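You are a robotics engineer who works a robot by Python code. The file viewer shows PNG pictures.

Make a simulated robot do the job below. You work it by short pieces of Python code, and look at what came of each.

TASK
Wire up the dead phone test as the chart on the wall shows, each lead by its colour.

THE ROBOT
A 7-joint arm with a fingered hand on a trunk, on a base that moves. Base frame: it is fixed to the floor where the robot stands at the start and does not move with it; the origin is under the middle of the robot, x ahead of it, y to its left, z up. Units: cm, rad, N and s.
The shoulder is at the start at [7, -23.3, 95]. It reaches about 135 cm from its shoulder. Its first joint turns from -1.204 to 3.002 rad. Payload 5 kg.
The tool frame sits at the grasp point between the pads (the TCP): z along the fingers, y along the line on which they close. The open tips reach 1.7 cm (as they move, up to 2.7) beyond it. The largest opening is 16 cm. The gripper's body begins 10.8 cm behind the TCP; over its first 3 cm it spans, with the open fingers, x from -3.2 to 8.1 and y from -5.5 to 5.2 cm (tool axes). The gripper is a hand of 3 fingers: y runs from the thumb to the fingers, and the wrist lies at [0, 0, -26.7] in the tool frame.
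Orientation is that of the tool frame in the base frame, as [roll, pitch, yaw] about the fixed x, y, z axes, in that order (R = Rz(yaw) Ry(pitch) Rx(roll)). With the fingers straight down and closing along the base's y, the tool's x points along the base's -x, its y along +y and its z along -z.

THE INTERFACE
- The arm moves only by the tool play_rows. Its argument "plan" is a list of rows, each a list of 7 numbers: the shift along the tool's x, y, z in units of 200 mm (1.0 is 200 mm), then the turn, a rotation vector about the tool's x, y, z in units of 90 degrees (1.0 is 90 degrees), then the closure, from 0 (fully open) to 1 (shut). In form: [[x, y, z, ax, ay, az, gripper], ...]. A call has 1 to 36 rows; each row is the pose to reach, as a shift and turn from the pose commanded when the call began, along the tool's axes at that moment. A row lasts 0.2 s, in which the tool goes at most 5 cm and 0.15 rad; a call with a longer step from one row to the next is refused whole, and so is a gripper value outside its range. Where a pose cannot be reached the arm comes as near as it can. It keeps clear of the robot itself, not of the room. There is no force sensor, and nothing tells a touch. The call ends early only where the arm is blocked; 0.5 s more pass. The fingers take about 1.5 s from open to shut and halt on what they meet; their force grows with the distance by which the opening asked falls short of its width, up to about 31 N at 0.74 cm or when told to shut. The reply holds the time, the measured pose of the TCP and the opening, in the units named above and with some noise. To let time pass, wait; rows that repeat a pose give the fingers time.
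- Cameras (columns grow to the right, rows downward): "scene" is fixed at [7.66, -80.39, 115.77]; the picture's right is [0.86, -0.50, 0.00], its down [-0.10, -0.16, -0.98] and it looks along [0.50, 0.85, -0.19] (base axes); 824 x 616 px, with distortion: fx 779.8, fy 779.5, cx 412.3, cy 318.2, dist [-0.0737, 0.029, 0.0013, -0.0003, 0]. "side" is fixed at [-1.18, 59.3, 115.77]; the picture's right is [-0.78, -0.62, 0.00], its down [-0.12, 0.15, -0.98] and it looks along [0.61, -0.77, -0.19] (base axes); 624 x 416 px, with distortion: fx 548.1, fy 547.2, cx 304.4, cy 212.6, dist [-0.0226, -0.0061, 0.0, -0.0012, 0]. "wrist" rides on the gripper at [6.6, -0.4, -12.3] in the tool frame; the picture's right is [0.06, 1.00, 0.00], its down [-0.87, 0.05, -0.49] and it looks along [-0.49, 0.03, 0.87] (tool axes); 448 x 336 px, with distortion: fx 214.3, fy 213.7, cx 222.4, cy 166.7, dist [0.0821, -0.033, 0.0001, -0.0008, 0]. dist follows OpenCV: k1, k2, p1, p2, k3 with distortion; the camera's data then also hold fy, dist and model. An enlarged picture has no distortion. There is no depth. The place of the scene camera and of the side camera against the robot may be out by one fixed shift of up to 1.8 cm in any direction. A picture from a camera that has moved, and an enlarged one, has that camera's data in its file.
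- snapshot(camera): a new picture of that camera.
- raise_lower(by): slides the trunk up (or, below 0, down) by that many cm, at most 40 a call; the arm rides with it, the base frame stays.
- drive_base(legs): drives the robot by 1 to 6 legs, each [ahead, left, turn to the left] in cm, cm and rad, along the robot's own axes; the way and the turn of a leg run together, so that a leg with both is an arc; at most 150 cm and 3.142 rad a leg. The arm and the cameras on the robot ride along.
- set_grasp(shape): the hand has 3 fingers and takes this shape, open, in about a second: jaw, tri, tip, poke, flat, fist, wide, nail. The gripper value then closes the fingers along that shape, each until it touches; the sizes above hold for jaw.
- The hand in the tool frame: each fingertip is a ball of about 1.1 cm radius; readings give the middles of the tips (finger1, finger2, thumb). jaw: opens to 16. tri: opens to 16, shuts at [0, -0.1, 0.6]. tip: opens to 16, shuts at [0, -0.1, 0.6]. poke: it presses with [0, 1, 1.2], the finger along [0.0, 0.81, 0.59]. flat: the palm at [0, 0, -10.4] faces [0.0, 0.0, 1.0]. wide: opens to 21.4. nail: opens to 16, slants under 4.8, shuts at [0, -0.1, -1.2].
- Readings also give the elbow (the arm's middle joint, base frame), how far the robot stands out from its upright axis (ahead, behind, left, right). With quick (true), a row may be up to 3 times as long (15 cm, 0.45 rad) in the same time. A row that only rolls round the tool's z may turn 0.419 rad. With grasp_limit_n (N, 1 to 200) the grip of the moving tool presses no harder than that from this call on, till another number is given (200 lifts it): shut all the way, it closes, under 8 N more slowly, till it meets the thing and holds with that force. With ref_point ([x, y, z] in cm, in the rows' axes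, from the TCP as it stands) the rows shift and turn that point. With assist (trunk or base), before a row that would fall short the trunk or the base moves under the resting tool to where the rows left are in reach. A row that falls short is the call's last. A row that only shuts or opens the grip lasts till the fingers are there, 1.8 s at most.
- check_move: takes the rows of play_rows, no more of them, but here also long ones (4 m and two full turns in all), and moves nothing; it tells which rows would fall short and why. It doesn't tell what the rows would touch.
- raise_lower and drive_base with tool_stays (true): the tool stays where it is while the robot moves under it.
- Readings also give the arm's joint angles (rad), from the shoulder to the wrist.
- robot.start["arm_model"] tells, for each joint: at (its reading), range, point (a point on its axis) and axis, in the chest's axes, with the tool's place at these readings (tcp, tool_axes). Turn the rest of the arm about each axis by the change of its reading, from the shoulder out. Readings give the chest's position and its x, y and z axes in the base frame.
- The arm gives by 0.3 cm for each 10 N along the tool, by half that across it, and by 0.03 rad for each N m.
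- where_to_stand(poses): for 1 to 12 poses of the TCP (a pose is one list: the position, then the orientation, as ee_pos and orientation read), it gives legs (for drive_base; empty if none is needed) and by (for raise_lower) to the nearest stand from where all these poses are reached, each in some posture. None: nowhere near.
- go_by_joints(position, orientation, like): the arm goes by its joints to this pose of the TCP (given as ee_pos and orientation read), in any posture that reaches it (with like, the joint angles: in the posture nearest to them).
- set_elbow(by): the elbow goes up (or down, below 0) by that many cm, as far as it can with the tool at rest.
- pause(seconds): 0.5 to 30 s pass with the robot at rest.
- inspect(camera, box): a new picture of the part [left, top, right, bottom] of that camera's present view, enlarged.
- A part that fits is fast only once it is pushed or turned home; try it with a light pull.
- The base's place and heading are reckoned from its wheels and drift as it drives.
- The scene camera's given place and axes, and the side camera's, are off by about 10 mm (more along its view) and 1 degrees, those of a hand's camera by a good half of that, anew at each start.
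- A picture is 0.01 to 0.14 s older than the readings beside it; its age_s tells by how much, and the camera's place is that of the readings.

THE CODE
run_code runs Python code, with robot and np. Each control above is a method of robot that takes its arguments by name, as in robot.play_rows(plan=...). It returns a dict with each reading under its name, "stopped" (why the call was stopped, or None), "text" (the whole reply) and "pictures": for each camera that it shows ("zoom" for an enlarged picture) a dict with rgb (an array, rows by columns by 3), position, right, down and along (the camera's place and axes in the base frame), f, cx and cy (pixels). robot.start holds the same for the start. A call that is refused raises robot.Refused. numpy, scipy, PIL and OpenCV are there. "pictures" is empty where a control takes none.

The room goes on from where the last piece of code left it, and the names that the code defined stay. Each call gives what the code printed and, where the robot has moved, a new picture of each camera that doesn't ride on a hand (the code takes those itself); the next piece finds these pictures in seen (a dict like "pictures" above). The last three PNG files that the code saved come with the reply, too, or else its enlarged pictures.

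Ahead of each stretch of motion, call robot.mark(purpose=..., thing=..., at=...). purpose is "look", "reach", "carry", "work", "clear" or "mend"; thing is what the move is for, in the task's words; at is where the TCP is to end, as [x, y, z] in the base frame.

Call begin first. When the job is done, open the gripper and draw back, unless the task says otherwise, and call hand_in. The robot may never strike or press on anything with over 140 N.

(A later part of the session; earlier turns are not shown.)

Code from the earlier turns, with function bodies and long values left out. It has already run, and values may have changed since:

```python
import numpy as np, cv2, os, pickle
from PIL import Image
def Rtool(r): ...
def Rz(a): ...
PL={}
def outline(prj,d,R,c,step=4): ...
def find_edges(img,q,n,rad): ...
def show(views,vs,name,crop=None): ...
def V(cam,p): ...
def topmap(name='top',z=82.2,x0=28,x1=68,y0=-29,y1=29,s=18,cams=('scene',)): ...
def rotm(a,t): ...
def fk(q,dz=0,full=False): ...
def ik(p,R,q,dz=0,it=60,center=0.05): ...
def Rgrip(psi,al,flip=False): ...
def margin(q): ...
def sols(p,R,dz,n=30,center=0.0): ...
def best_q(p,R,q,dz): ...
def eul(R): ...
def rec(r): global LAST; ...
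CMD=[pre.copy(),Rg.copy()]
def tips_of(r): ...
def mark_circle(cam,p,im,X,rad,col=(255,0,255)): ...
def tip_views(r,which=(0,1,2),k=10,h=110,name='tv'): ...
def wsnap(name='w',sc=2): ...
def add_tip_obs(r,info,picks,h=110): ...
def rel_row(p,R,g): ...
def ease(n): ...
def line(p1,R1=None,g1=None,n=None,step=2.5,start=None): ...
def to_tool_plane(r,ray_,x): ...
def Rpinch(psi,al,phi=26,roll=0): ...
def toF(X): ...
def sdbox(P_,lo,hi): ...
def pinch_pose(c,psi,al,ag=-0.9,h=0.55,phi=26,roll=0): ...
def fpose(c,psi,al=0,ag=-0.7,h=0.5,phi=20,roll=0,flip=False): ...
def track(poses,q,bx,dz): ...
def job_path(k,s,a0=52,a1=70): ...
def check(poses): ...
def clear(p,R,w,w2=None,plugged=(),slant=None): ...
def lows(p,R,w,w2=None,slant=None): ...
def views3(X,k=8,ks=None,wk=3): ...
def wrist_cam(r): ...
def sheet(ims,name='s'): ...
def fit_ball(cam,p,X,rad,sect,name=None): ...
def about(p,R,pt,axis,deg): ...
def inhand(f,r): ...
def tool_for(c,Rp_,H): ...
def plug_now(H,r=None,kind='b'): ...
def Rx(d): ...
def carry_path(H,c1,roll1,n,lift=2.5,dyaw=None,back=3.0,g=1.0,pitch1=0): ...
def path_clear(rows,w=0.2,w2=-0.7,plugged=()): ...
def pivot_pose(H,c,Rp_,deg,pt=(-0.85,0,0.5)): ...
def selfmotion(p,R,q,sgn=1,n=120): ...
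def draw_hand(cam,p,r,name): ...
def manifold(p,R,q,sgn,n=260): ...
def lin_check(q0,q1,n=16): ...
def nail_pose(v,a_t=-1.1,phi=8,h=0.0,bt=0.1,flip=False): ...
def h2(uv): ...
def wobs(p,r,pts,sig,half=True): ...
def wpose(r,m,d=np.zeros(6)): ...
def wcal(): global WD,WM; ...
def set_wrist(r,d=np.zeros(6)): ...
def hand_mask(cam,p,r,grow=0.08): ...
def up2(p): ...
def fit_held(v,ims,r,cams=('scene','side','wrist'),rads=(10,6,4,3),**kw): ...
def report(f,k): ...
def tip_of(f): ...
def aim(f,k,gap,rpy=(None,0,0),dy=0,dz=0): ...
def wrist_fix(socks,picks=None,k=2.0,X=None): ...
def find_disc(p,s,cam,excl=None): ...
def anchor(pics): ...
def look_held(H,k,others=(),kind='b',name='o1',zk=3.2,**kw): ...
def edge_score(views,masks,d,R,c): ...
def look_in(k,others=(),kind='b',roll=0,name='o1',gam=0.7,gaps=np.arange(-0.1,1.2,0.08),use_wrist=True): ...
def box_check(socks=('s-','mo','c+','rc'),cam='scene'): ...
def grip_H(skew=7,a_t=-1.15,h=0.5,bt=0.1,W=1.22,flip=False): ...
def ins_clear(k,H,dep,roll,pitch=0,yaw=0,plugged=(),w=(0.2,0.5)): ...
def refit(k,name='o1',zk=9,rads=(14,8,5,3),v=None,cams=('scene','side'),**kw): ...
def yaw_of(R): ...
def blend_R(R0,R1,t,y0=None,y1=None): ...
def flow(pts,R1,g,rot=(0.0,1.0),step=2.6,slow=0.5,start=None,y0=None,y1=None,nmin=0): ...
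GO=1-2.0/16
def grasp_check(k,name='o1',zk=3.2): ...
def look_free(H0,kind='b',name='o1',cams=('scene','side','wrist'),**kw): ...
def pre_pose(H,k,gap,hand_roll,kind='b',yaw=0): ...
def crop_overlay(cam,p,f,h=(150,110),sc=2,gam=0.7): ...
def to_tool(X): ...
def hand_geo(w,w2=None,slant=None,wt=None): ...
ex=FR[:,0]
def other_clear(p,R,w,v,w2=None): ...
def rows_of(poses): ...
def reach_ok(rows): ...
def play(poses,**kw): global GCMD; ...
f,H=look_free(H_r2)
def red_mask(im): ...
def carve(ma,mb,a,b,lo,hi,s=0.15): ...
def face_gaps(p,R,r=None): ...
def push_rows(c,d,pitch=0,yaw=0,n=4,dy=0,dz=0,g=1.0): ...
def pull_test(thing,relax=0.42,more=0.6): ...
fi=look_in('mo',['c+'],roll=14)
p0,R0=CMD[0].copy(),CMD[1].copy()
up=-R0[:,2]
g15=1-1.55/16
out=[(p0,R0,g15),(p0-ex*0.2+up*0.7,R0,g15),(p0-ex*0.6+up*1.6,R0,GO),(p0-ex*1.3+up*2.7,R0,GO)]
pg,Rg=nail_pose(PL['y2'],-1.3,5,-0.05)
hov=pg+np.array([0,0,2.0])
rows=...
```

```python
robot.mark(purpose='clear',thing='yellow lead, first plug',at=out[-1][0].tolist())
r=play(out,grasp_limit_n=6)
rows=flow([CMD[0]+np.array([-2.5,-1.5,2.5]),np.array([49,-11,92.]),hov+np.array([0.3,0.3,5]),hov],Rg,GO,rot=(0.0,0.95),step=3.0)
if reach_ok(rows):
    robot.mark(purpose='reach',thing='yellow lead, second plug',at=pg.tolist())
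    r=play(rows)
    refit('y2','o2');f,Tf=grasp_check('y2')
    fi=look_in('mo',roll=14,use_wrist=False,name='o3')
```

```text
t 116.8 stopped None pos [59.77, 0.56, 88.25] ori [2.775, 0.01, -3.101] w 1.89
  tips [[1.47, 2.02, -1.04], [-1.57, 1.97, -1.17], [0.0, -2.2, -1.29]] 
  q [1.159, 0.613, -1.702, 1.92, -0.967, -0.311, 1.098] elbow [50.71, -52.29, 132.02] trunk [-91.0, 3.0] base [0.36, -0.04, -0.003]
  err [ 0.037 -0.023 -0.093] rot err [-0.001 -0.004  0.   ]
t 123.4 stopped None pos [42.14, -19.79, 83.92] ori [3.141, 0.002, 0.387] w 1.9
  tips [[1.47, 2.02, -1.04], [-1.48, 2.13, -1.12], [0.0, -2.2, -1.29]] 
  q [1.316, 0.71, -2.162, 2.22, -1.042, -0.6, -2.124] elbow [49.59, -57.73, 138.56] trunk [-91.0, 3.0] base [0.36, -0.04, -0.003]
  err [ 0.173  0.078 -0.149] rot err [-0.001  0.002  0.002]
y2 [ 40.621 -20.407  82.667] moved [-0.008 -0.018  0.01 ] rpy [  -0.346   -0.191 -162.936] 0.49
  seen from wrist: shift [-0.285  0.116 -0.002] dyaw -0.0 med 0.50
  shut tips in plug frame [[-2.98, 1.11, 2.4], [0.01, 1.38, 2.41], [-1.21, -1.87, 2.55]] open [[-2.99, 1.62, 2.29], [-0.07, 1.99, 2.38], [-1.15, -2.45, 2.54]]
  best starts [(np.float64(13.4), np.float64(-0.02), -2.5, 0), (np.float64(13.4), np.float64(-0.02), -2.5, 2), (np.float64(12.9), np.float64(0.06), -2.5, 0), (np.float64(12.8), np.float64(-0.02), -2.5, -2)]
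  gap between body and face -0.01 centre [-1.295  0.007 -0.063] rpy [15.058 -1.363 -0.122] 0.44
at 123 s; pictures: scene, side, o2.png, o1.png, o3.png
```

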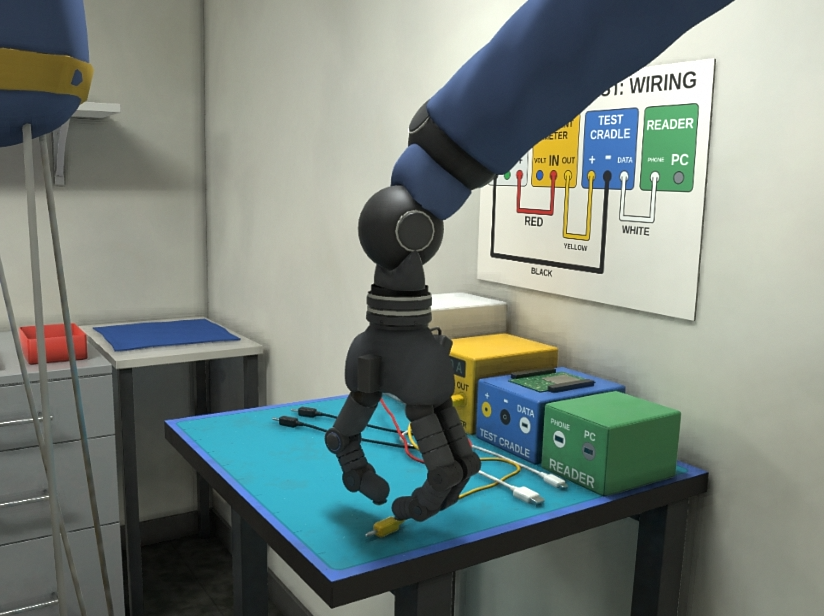

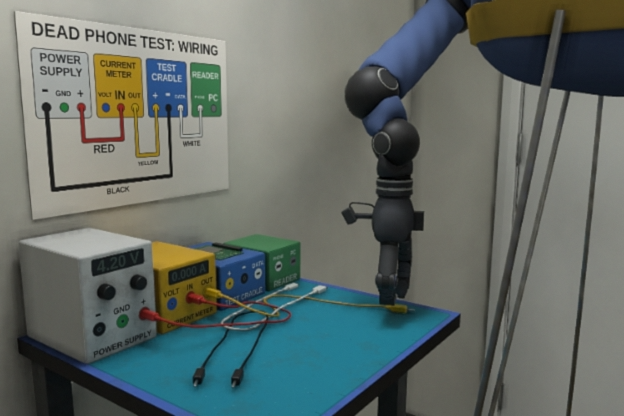

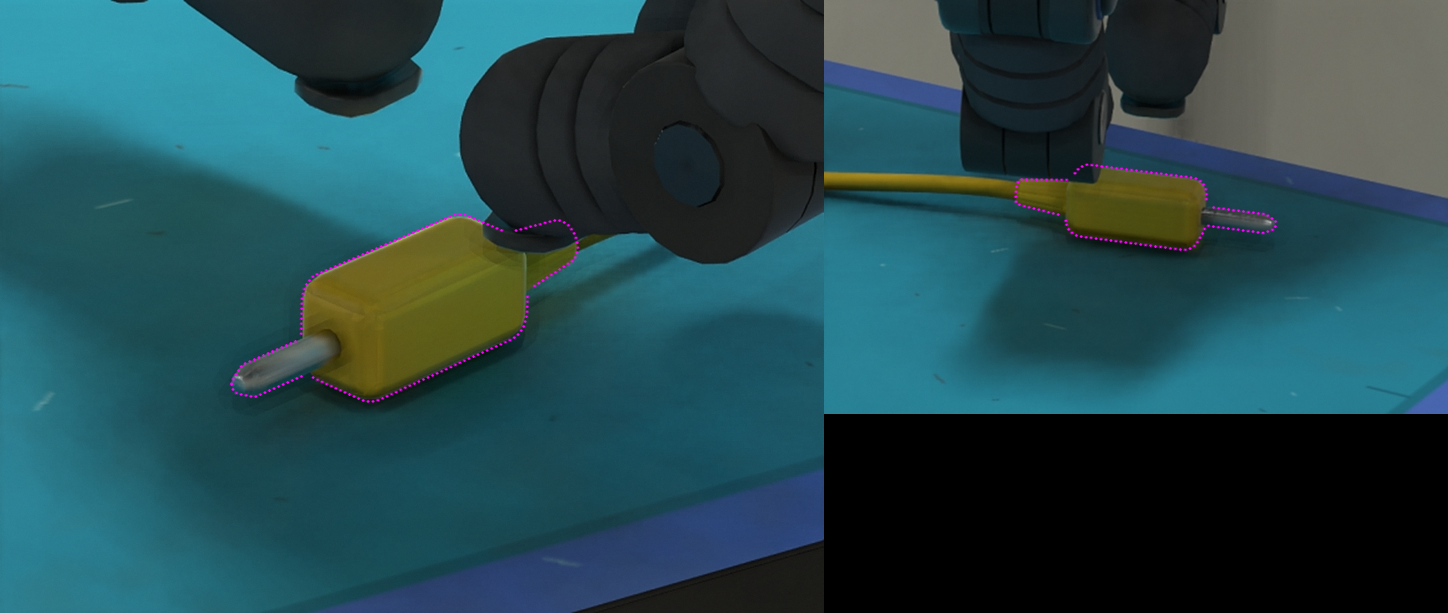

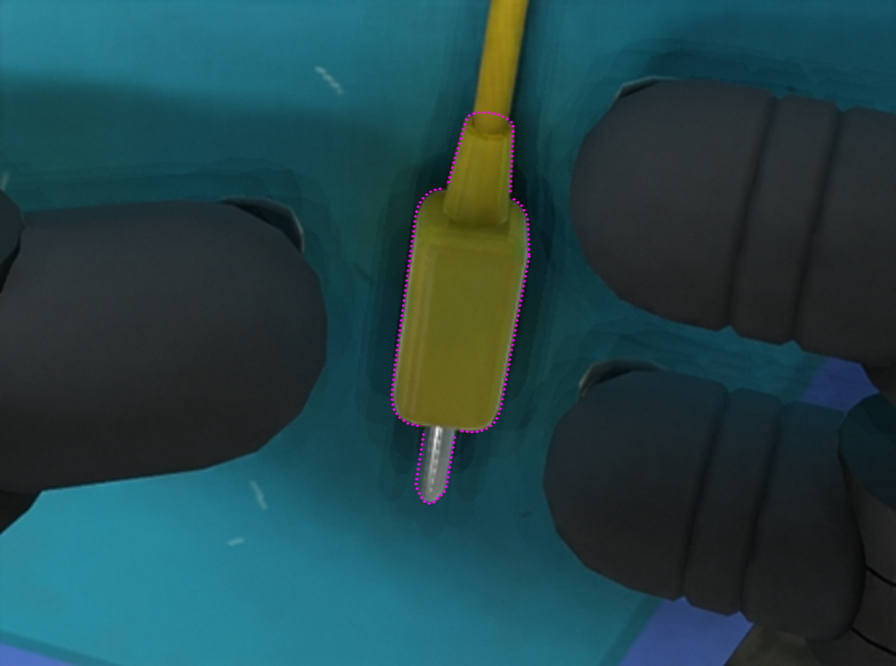

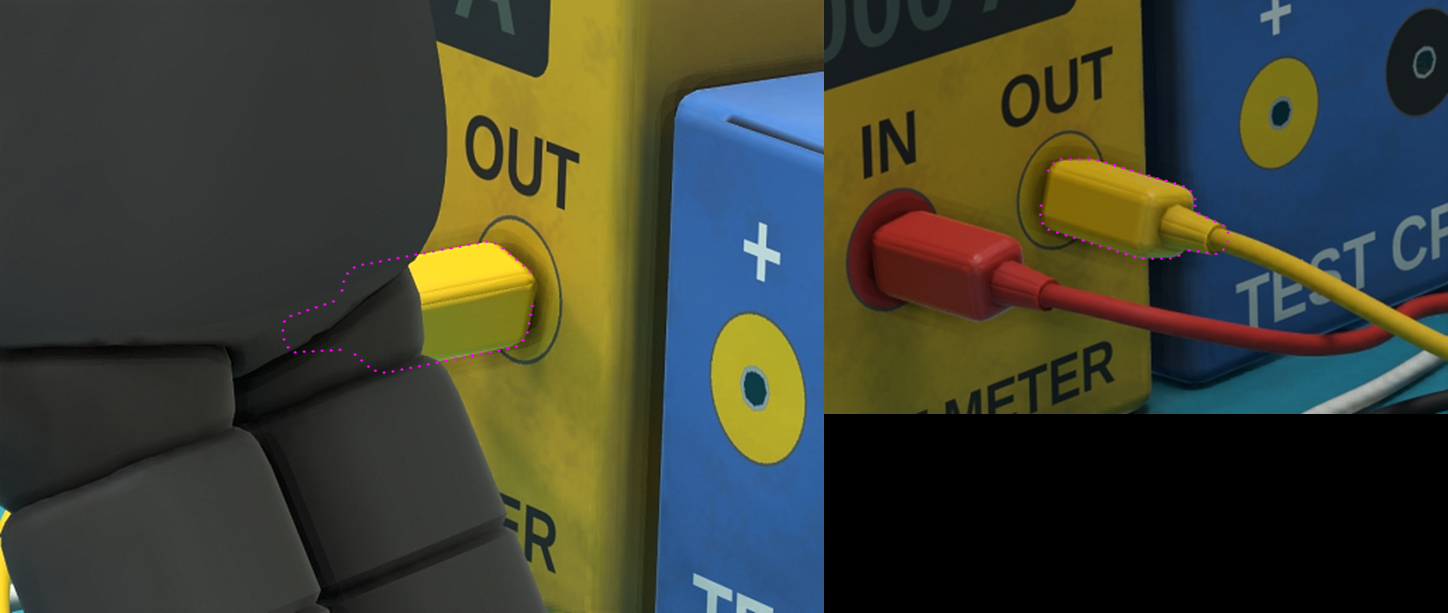

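```python
H_y1=H
pg2=pg+Rz(PL['y2']['yaw'])@np.array([-0.04,0.1,0.06])
robot.mark(purpose='reach',thing='yellow lead, second plug',at=pg2.tolist())
r=play([(pg2+[0,0,1.2],Rg,GO),(pg2+[0,0,0.4],Rg,GO),(pg2,Rg,GO),(pg2,Rg,1.0)],grasp_limit_n=6)
ft=np.array(r['fingertips'])
if ft[1,1]>1.35 and ft[2,1]<-1.35:
    robot.mark(purpose='carry',thing='yellow lead, second plug',at=(pg2+[0,0,2.2]).tolist())
    r=play([(pg2+[0,0,z],Rg,1.0) for z in (0.6,1.4,2.2)])
f,H=look_free(H_y1);print(H)
for roll in (6,10,14,18):
    p,R=pre_pose(H,'c+',0.6,roll)
    pin,Rin=pre_pose(H,'c+',-1.39,roll)
    print(roll,clear(p,R,0.9,-0.6,('mo',)),clear(pin,Rin,0.9,-0.6,('mo',)),clear(pin,Rin,2,2,('mo',)))
```

```text
t 125.4 stopped None pos [41.98, -19.78, 82.04] ori [3.141, 0.001, 0.387] w 0.51
  tips [[1.42, 0.66, -1.06], [-1.56, 1.42, -1.04], [-0.03, -1.88, -1.32]] 
  q [1.286, 0.71, -2.164, 2.189, -1.014, -0.614, -2.159] elbow [49.37, -57.71, 137.37] trunk [-91.0, 3.0] base [0.36, -0.04, -0.003]
  err [-0.054  0.172 -0.089] rot err [-0.001  0.001  0.002]
t 126.4 stopped None pos [41.89, -19.97, 84.15] ori [3.141, 0.001, 0.385] w 0.33
  tips [[1.42, 0.66, -1.06], [-1.56, 1.42, -1.04], [-0.01, -1.58, -1.3]] 
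  q [1.316, 0.721, -2.155, 2.229, -1.047, -0.602, -2.124] elbow [49.17, -58.15, 138.52] trunk [-91.0, 3.0] base [0.36, -0.04, -0.003]
  err [-0.144 -0.018 -0.179] rot err [-0.001  0.001 -0.   ]
  plug rpy [  -6.416   -2.337 -159.045] skew 1.1 med 0.54
  tips in plug frame [[-2.72, 0.68, 0.56], [0.24, 1.5, 0.52], [-1.24, -1.54, 0.49]]
(array([-1.305, -0.127, -0.685]), array([[-0.999, -0.024,  0.037],
       [-0.019,  0.993,  0.113],
       [-0.04 ,  0.112, -0.993]]))
6 {'plug mo': (0.55, 'f2drum')} {'meter': (-0.14, 'f2drum'), 'cradle': (0.09, 'f2d'), 'plug mo': (0.5, 'f1drum')} {'meter': (-0.12, 'f2drum'), 'cradle': (0.11, 'f2d'), 'plug mo': (-0.05, 'f2d')}
10 {'plug mo': (0.77, 'f2drum')} {'meter': (-0.12, 'f2drum'), 'cradle': (0.05, 'f2drum'), 'plug mo': (0.7, 'f1drum')} {'meter': (-0.12, 'f2drum'), 'cradle': (0.11, 'f2d'), 'plug mo': (0.26, 'f2d')}
14 {'plug mo': (0.97, 'f2drum')} {'meter': (-0.12, 'f2drum'), 'cradle': (-0.05, 'f2drum'), 'plug mo': (0.96, 'f1drum')} {'meter': (-0.09, 'f2drum'), 'cradle': (0.11, 'f2d'), 'plug mo': (0.57, 'f2d')}
18 {'plug mo': (1.21, 'f2drum')} {'meter': (-0.12, 'f2drum'), 'cradle': (-0.05, 'f2drum'), 'plug mo': (1.21, 'f1drum')} {'meter': (-0.08, 'f2drum'), 'cradle': (0.11, 'f2d'), 'plug mo': (0.86, 'f2d')}
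at 126 s; pictures: scene, side, o1.png
```

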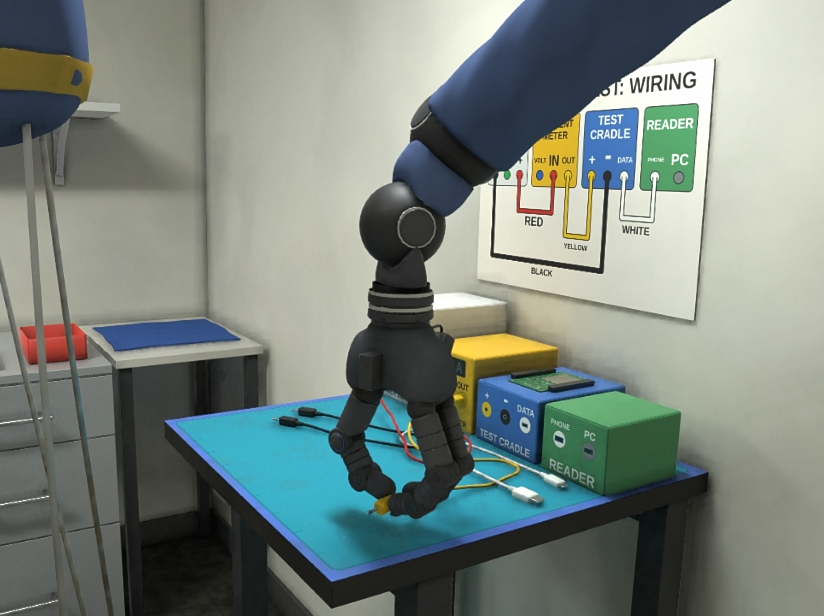

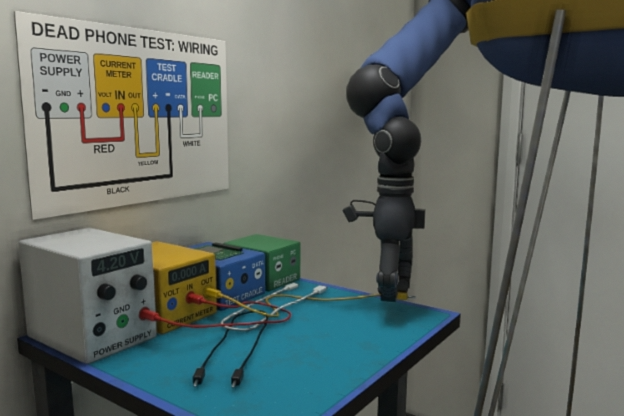

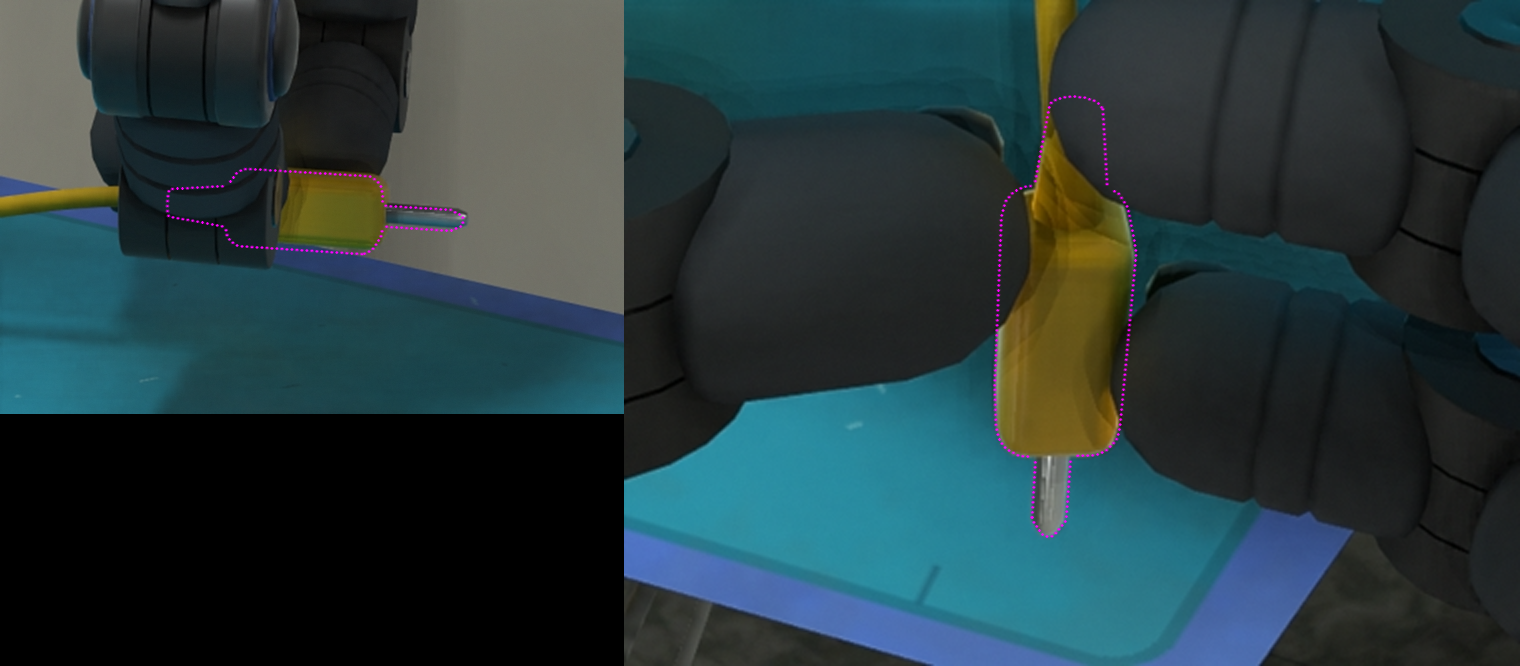

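```python
pp,Rr=pre_pose(H,'c+',0.6,13)
rows=flow([CMD[0]+np.array([0.3,2,3.0]),np.array([44.5,-10.5,88.5]),np.array([51.5,-5,89.3]),pp+np.array([-2.5,0,2.2]),pp],Rr,1.0,rot=(0.0,0.97),step=3.0)
print(len(rows),pp,path_clear(rows,0.9,-0.6,('mi','mo')),min(lows(p,R,0.9)[0][1] for p,R,g in rows))
if reach_ok(rows):
    robot.mark(purpose='carry',thing='yellow lead, second plug to cradle +',at=pp.tolist())
    r=play(rows)
    f=look_held(H,'c+',['c-']);print(((tips_of(LAST)-f['c'])@f['R']).round(2))
```

```text
30 [59.646 -3.691 85.923] ({'plug mo': (0.91, 'f2drum')}, np.float64(1.3231792089882874), np.float64(0.14321917499979392)) 2.37
t 132.8 stopped None pos [59.77, -3.68, 85.83] ori [2.913, -0.031, -3.079] w 0.33
  tips [[1.42, 0.66, -1.06], [-1.56, 1.42, -1.04], [-0.01, -1.58, -1.3]] 
  q [1.18, 0.588, -1.731, 1.873, -1.089, -0.305, 1.117] elbow [51.8, -51.47, 132.52] trunk [-91.0, 3.0] base [0.36, -0.04, -0.003]
  err [ 0.124  0.011 -0.093] rot err [ 0.002 -0.003 -0.002]
  wrist anchored on 2 by [ 0.041 -0.037 -0.039 -0.001  0.     0.001] cost 1.81
tip rel socket [-0.377 -0.038 -0.184] rpy [ 6.614  0.299 -0.283] med 0.49324718102980114 166
  moved from prediction [ 0.062  0.011 -0.041] [ 0.012  0.472 -0.226]
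[[-2.83  0.7   0.62]
 [ 0.13  1.54  0.6 ]
 [-1.34 -1.51  0.56]]
at 133 s; pictures: scene, side, o1.png
```

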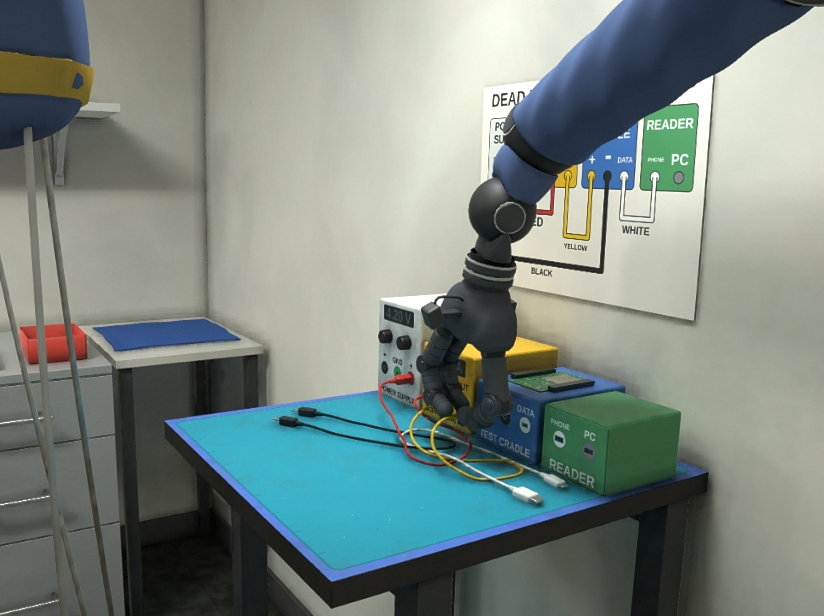

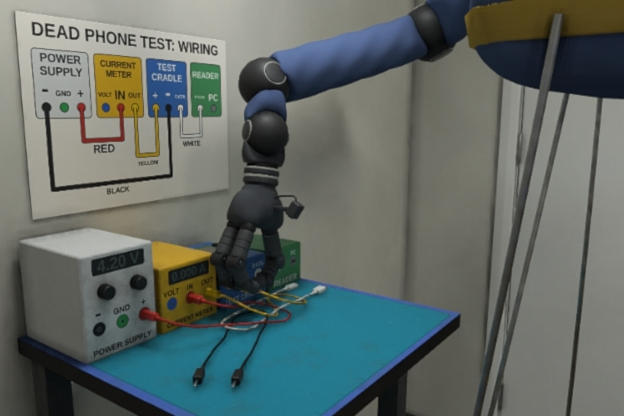

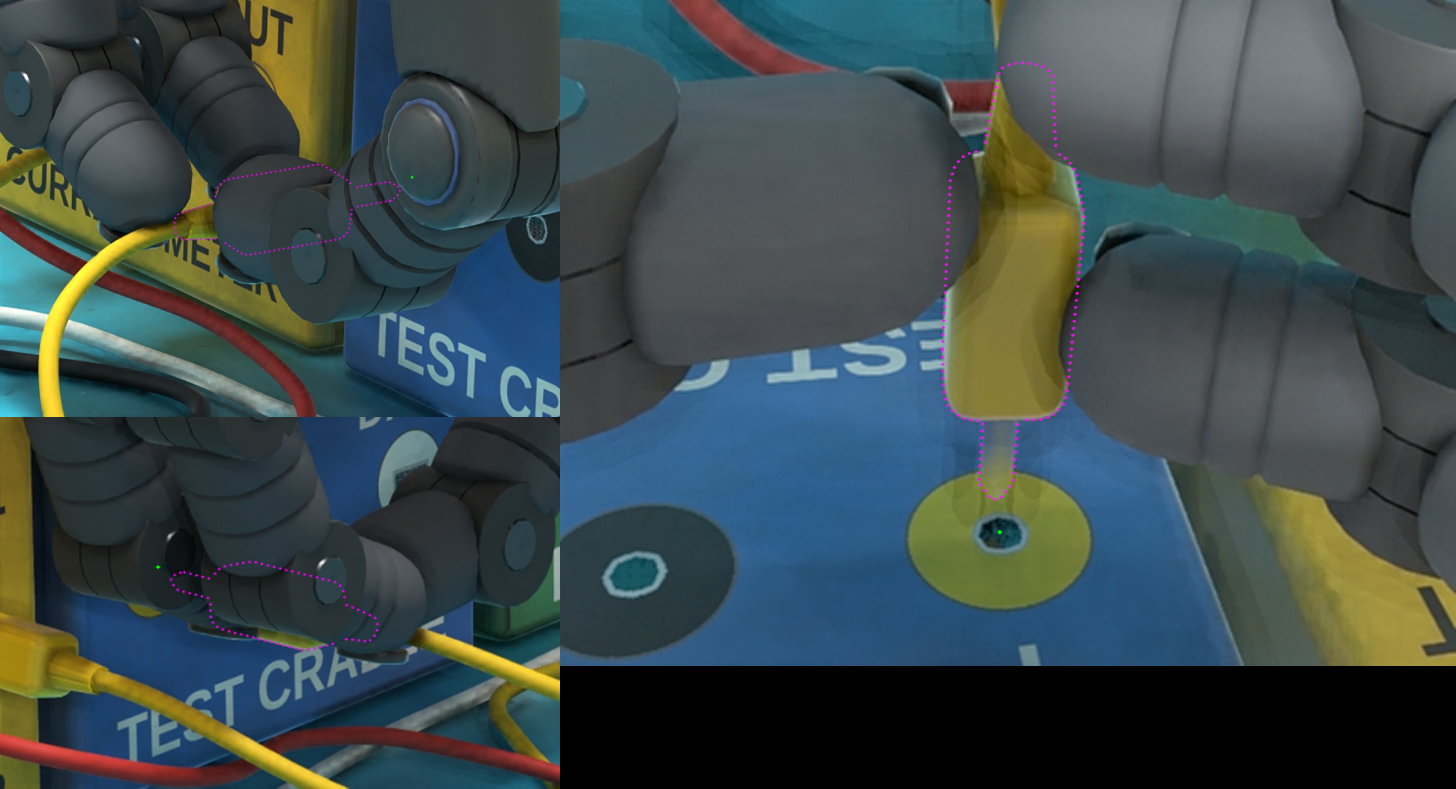

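```python
for i in range(4):
    s=robot.snapshot(camera='wrist');print(s.get('ee_pos'),s.get('orientation'),s['pictures']['wrist']['position'])
a,b,wz=look_held.pics
A=crop_overlay('scene',a,f,h=(190,110),sc=3);B=crop_overlay('side',b,f,h=(190,110),sc=3)
print(type(A),getattr(A,'shape',None))
Image.fromarray(np.vstack([A,B])).save('s.png')
```

```text
None None [53.74 -7.24 98.  ]
None None [53.74 -7.24 98.  ]
None None [53.74 -7.24 98.  ]
None None [53.74 -7.24 98.  ]
<class 'numpy.ndarray'> (660, 1140, 3)
at 133 s; pictures: s.png
```

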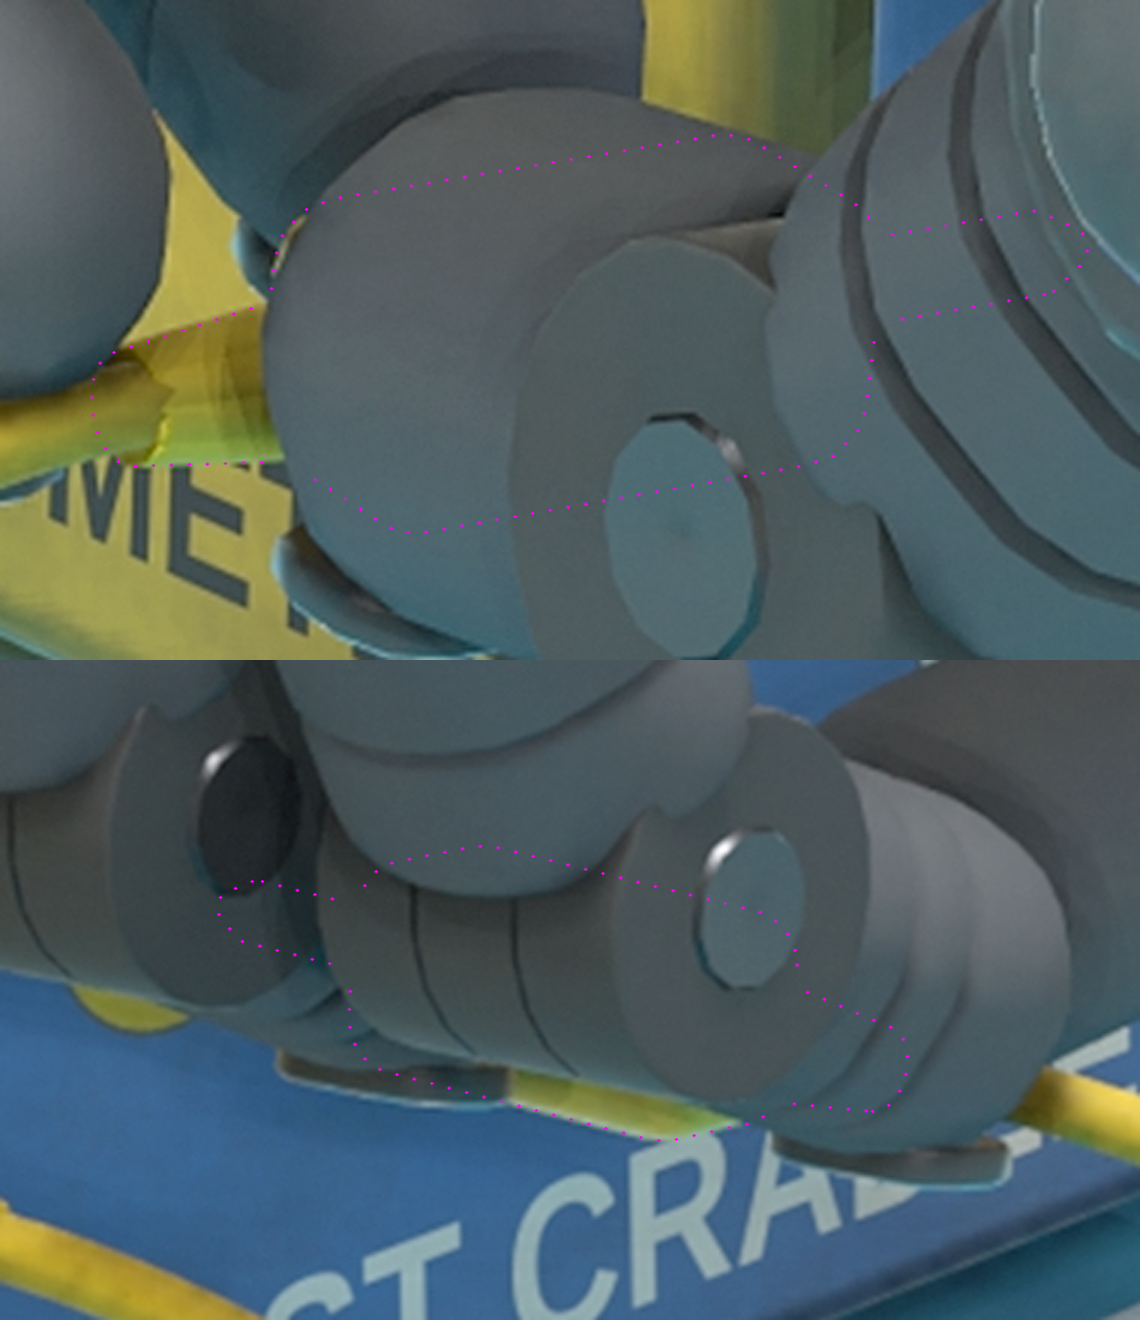

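```python
t=(None,-0.3,0.3)
rows=[aim(f,'c+',g_,t)+(1.0,) for g_ in (0.3,0.12)]
robot.mark(purpose='carry',thing='yellow lead, second plug to cradle +',at=rows[-1][0].tolist())
H=inhand(f,LAST);r=play(rows)
f=look_held(H,'c+',['c-']);print(((tips_of(LAST)-f['c'])@f['R']).round(2))
```

```text
t 133.6 stopped None pos [60.02, -3.69, 85.92] ori [2.916, -0.026, -3.07] w 0.33
  tips [[1.42, 0.66, -1.06], [-1.56, 1.42, -1.04], [-0.01, -1.58, -1.3]] 
  q [1.182, 0.586, -1.731, 1.871, -1.093, -0.307, 1.11] elbow [51.92, -51.06, 132.53] trunk [-91.0, 3.0] base [0.36, -0.04, -0.003]
  err [ 0.116 -0.003 -0.143] rot err [-0.001  0.002 -0.003]
  wrist anchored on 2 by [-0.031 -0.045 -0.005 -0.001 -0.     0.001] cost 1.58
tip rel socket [-0.221 -0.033 -0.007] rpy [ 6.77 -0.15  0.18] med 0.45943596989582147 161
  moved from prediction [-0.062  0.032  0.063] [ 0.319 -0.163 -0.039]
[[-2.74  0.71  0.56]
 [ 0.22  1.55  0.53]
 [-1.24 -1.5   0.51]]
at 134 s; pictures: scene, side, o1.png
```

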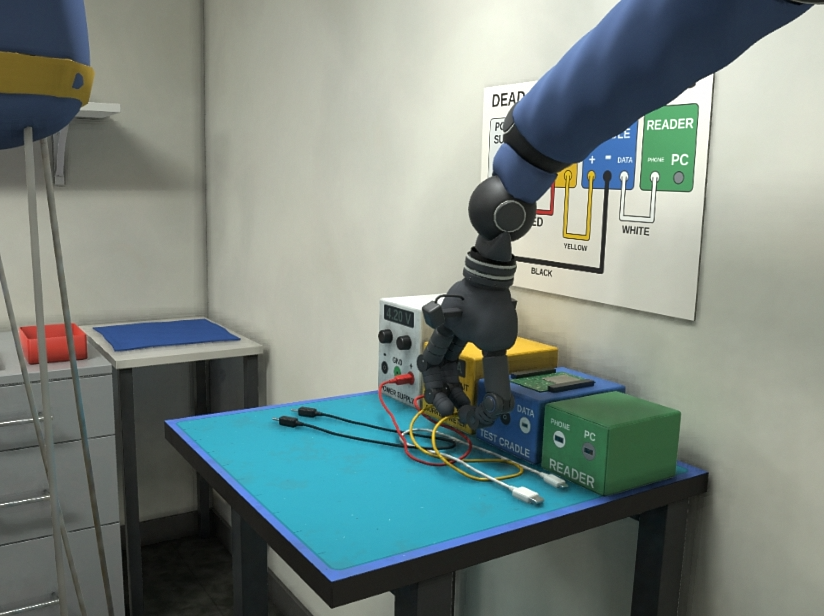

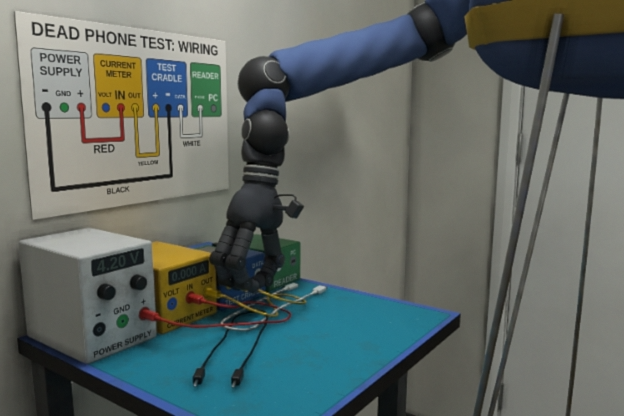

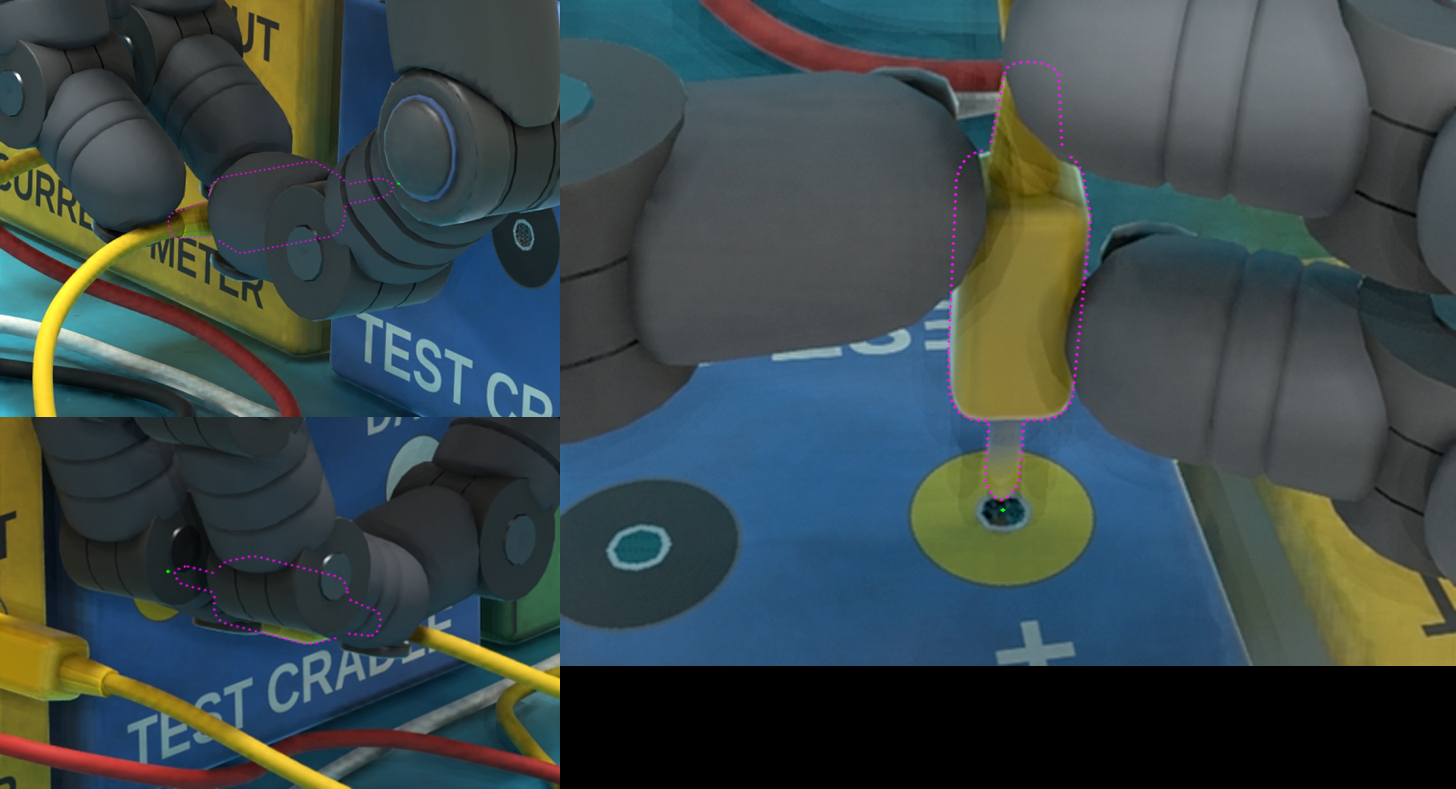

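```python
rows=[aim(f,'c+',g_,t)+(1.0,) for g_ in (0.0,-0.25,-0.55,-0.85)]
robot.mark(purpose='work',thing='yellow lead, second plug into cradle +',at=rows[-1][0].tolist())
r=play(rows)
fi=look_in('c+',['c-'],roll=7);print(((tips_of(LAST)-fi['c'])@fi['R']).round(2));print(face_gaps(np.array(LAST['ee_pos']),Rtool(LAST)))
```

```text
t 134.7 stopped None pos [61.05, -3.57, 85.95] ori [2.917, -0.025, -3.069] w 0.29
  tips [[1.41, 0.77, -1.09], [-1.56, 1.42, -1.04], [-0.01, -1.58, -1.3]] 
  q [1.185, 0.579, -1.728, 1.85, -1.094, -0.295, 1.1] elbow [52.18, -50.93, 132.8] trunk [-91.0, 3.0] base [0.36, -0.04, -0.003]
  err [ 0.076  0.053 -0.109] rot err [-0.002  0.003 -0.004]
  wrist anchored on 2 by [-0.065  0.012 -0.02  -0.001 -0.     0.001] cost 1.02
  best starts [(np.float64(12.6), np.float64(0.62), 0, -2), (np.float64(11.8), np.float64(0.7), 0, -2), (np.float64(10.1), np.float64(0.54), 0, -2), (np.float64(10.1), np.float64(0.62), -2.5, -2)]
  gap between body and face 0.64 centre [-1.937  0.069 -0.012] rpy [ 6.816  0.1   -0.96 ] 0.46
[[-2.69  0.73  0.63]
 [ 0.25  1.53  0.56]
 [-1.15 -1.55  0.55]]
[('wrist', (-1.83, [-14.5, 25.4])), ('palm', (-0.46, [-11.9, 14.0])), ('f2p', (0.33, [-7.5, 10.9])), ('f2drum_hi', (0.54, [-4.7, 6.3])), ('f2drum', (0.59, [-6.1, 2.4])), ('f2m', (0.66, [-3.7, 6.0]))]
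at 135 s; pictures: scene, side, o1.png
```

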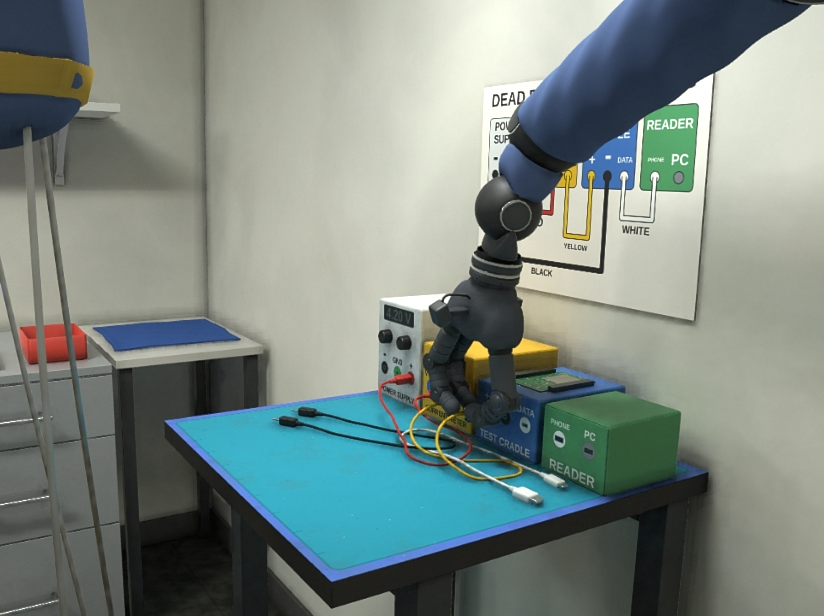

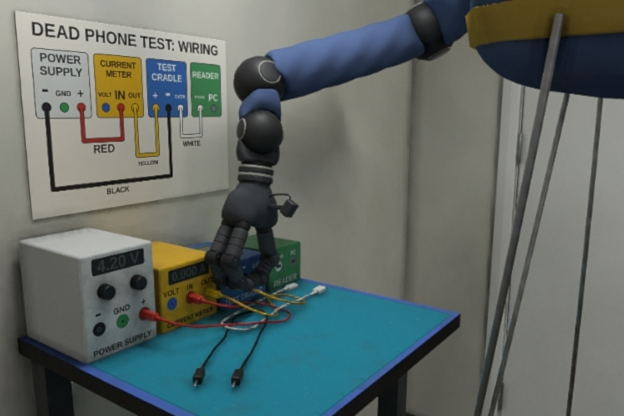

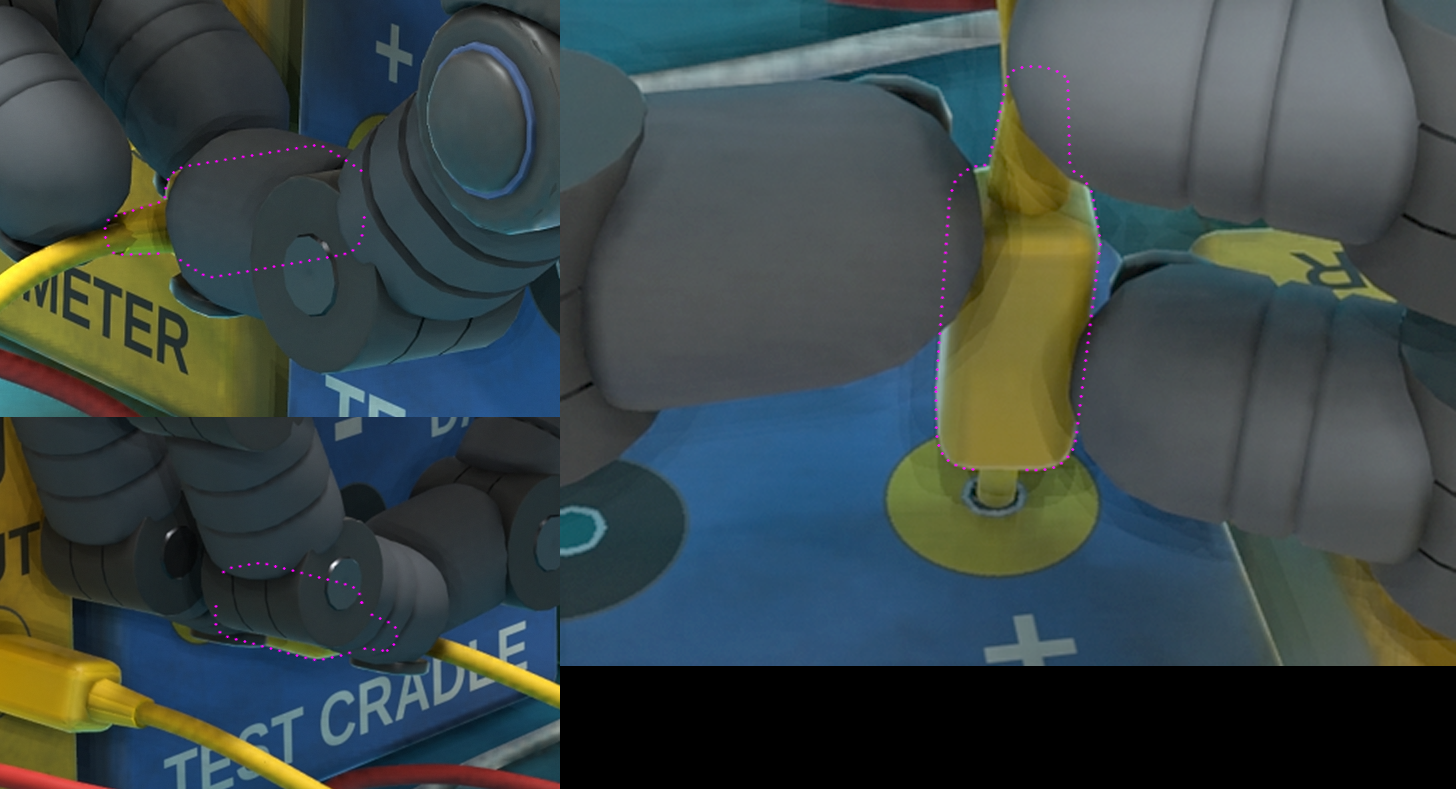

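```python
rows=push_rows(fi['c']+ex*0.5,1.15,pitch=-1.7,yaw=1.0,dy=-0.05)
robot.mark(purpose='work',thing='yellow lead, press plug home in cradle +',at=rows[-1][0].tolist())
r=play(rows,grasp_limit_n=10)
fi=look_in('c+',['c-'],roll=7);print(((tips_of(LAST)-fi['c'])@fi['R']).round(2));print(face_gaps(np.array(LAST['ee_pos']),Rtool(LAST)));box_check(('s-','cd','rc'))
```

```text
t 135.8 stopped None pos [61.8, -3.57, 85.92] ori [2.919, 0.007, -3.048] w 0.18
  tips [[1.56, 0.72, -1.05], [-1.5, 1.26, -1.11], [-0.01, -1.58, -1.3]] 
  q [1.187, 0.581, -1.73, 1.847, -1.08, -0.319, 1.063] elbow [52.34, -51.03, 132.58] trunk [-91.0, 3.0] base [0.35, -0.04, -0.003]
  err [-0.338  0.092 -0.084] rot err [-0.003  0.001 -0.001]
  wrist anchored on 1 by [-0.032 -0.089 -0.053  0.     0.    -0.   ] cost 0.94
  best starts [(np.float64(12.6), np.float64(-0.02), -2.5, 0), (np.float64(10.9), np.float64(-0.02), -2.5, -2), (np.float64(10.6), np.float64(-0.02), 0, 0), (np.float64(10.4), np.float64(-0.1), -2.5, 0)]
  gap between body and face -0.03 centre [-1.268 -0.009 -0.052] rpy [ 7.087 -1.17   0.975] 0.32
[[-2.77  0.8   0.59]
 [ 0.27  1.45  0.65]
 [-1.11 -1.45  0.58]]
[('wrist', (-1.87, [-14.5, 25.4])), ('palm', (-0.8, [-11.9, 14.0])), ('f2p', (-0.03, [-7.5, 10.9])), ('f2drum', (-0.02, [-6.2, 1.9])), ('f2d', (0.02, [-7.6, 0.8])), ('f2drum_hi', (0.09, [-4.8, 5.7]))]
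   s- [ 0.3 -0.5]   cd [-0.1  0.4]   rc [-0.6  0.4]
at 136 s; pictures: scene, side, o1.png
```

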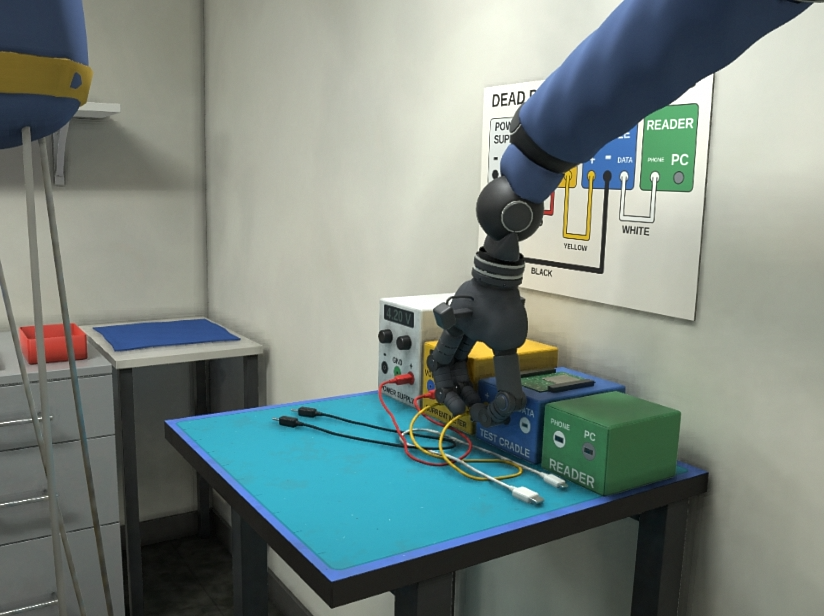

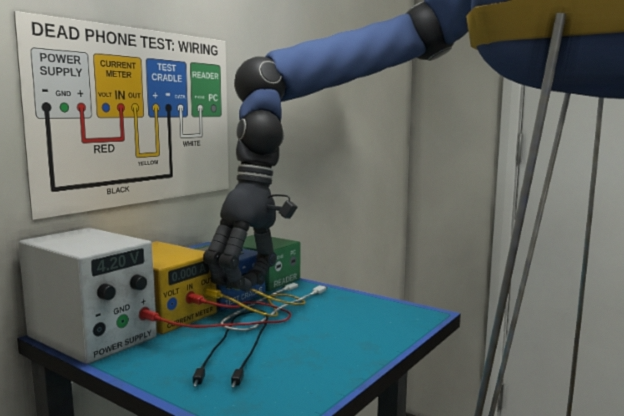

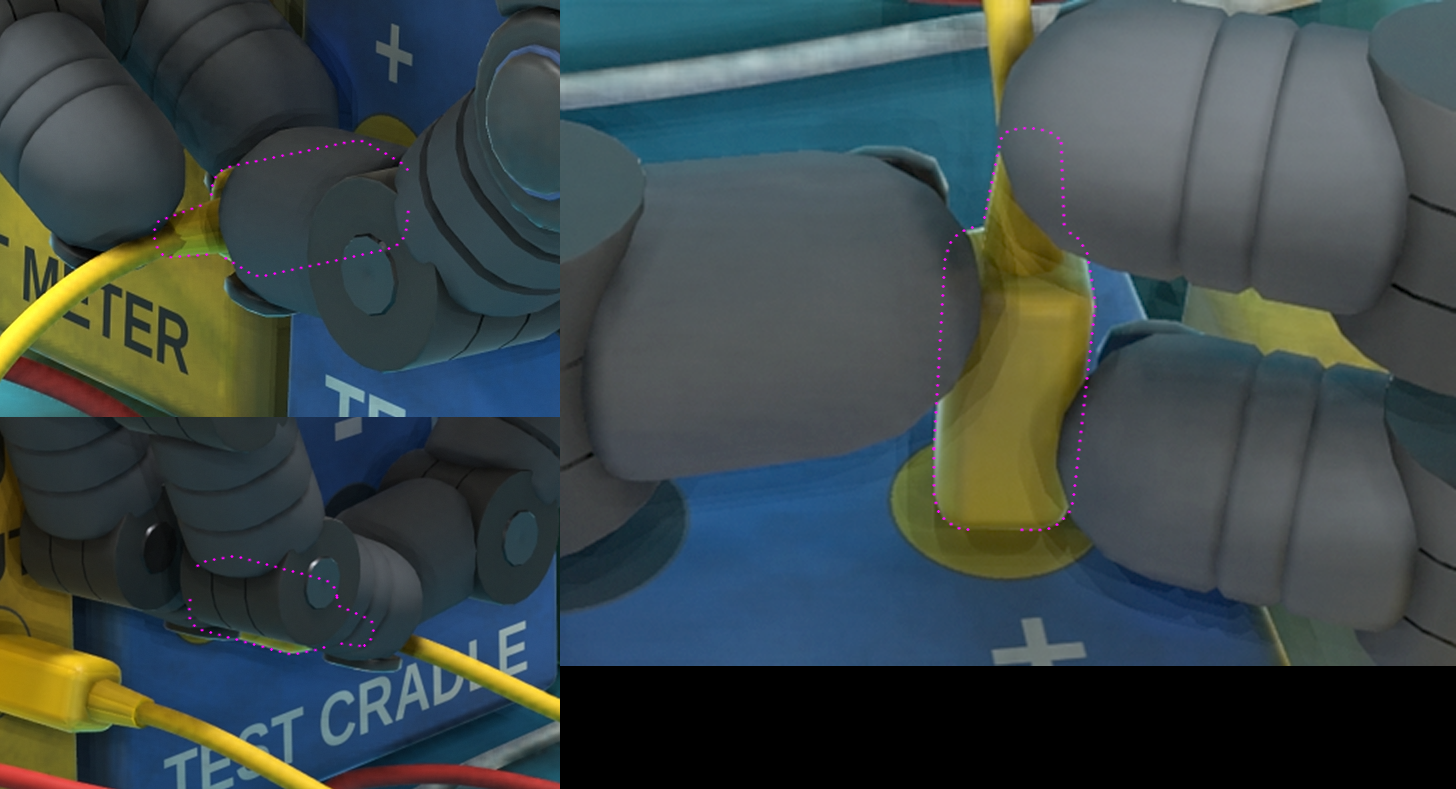

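```python
r=pull_test('yellow lead, light pull on plug in cradle +')
fi=look_in('c+',['c-'],roll=7);print(((tips_of(LAST)-fi['c'])@fi['R']).round(2))
refit('k1','o2');refit('k2','o3')
```

```text
t 137.0 stopped None pos [61.61, -3.59, 85.82] ori [2.919, 0.011, -3.051] w 0.15
  tips [[1.54, 0.78, -0.99], [-1.42, 1.35, -1.12], [-0.01, -1.58, -1.3]] 
  q [1.183, 0.586, -1.728, 1.861, -1.08, -0.33, 1.07] elbow [51.67, -51.39, 132.84] trunk [-91.0, 3.0] base [0.38, -0.04, -0.003]
  err [ 0.492  0.11  -0.184] rot err [-0.003 -0.003 -0.004]
  wrist anchored on 2 by [-0.018 -0.131  0.028 -0.001 -0.     0.001] cost 2.94
  best starts [(np.float64(12.1), np.float64(-0.02), -2.5, 2), (np.float64(11.6), np.float64(0.06), -2.5, 2), (np.float64(11.0), np.float64(0.06), 0, 2), (np.float64(10.3), np.float64(-0.1), -2.5, 2)]
  gap between body and face -0.02 centre [-1.277 -0.037 -0.085] rpy [ 6.87  -1.96   1.682] 0.39
[[-2.92  0.92  0.5 ]
 [ 0.04  1.53  0.61]
 [-1.31 -1.43  0.53]]
k1 [48.636 16.841 82.622] moved [ 0.029  0.04  -0.053] rpy [ -5.454  -0.205 127.414] 0.57
k2 [44.64  13.997 82.627] moved [ 0.002  0.037 -0.056] rpy [ -5.214   0.021 122.514] 0.81
at 137 s; pictures: scene, side, o1.png, o2.png, o3.png
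```

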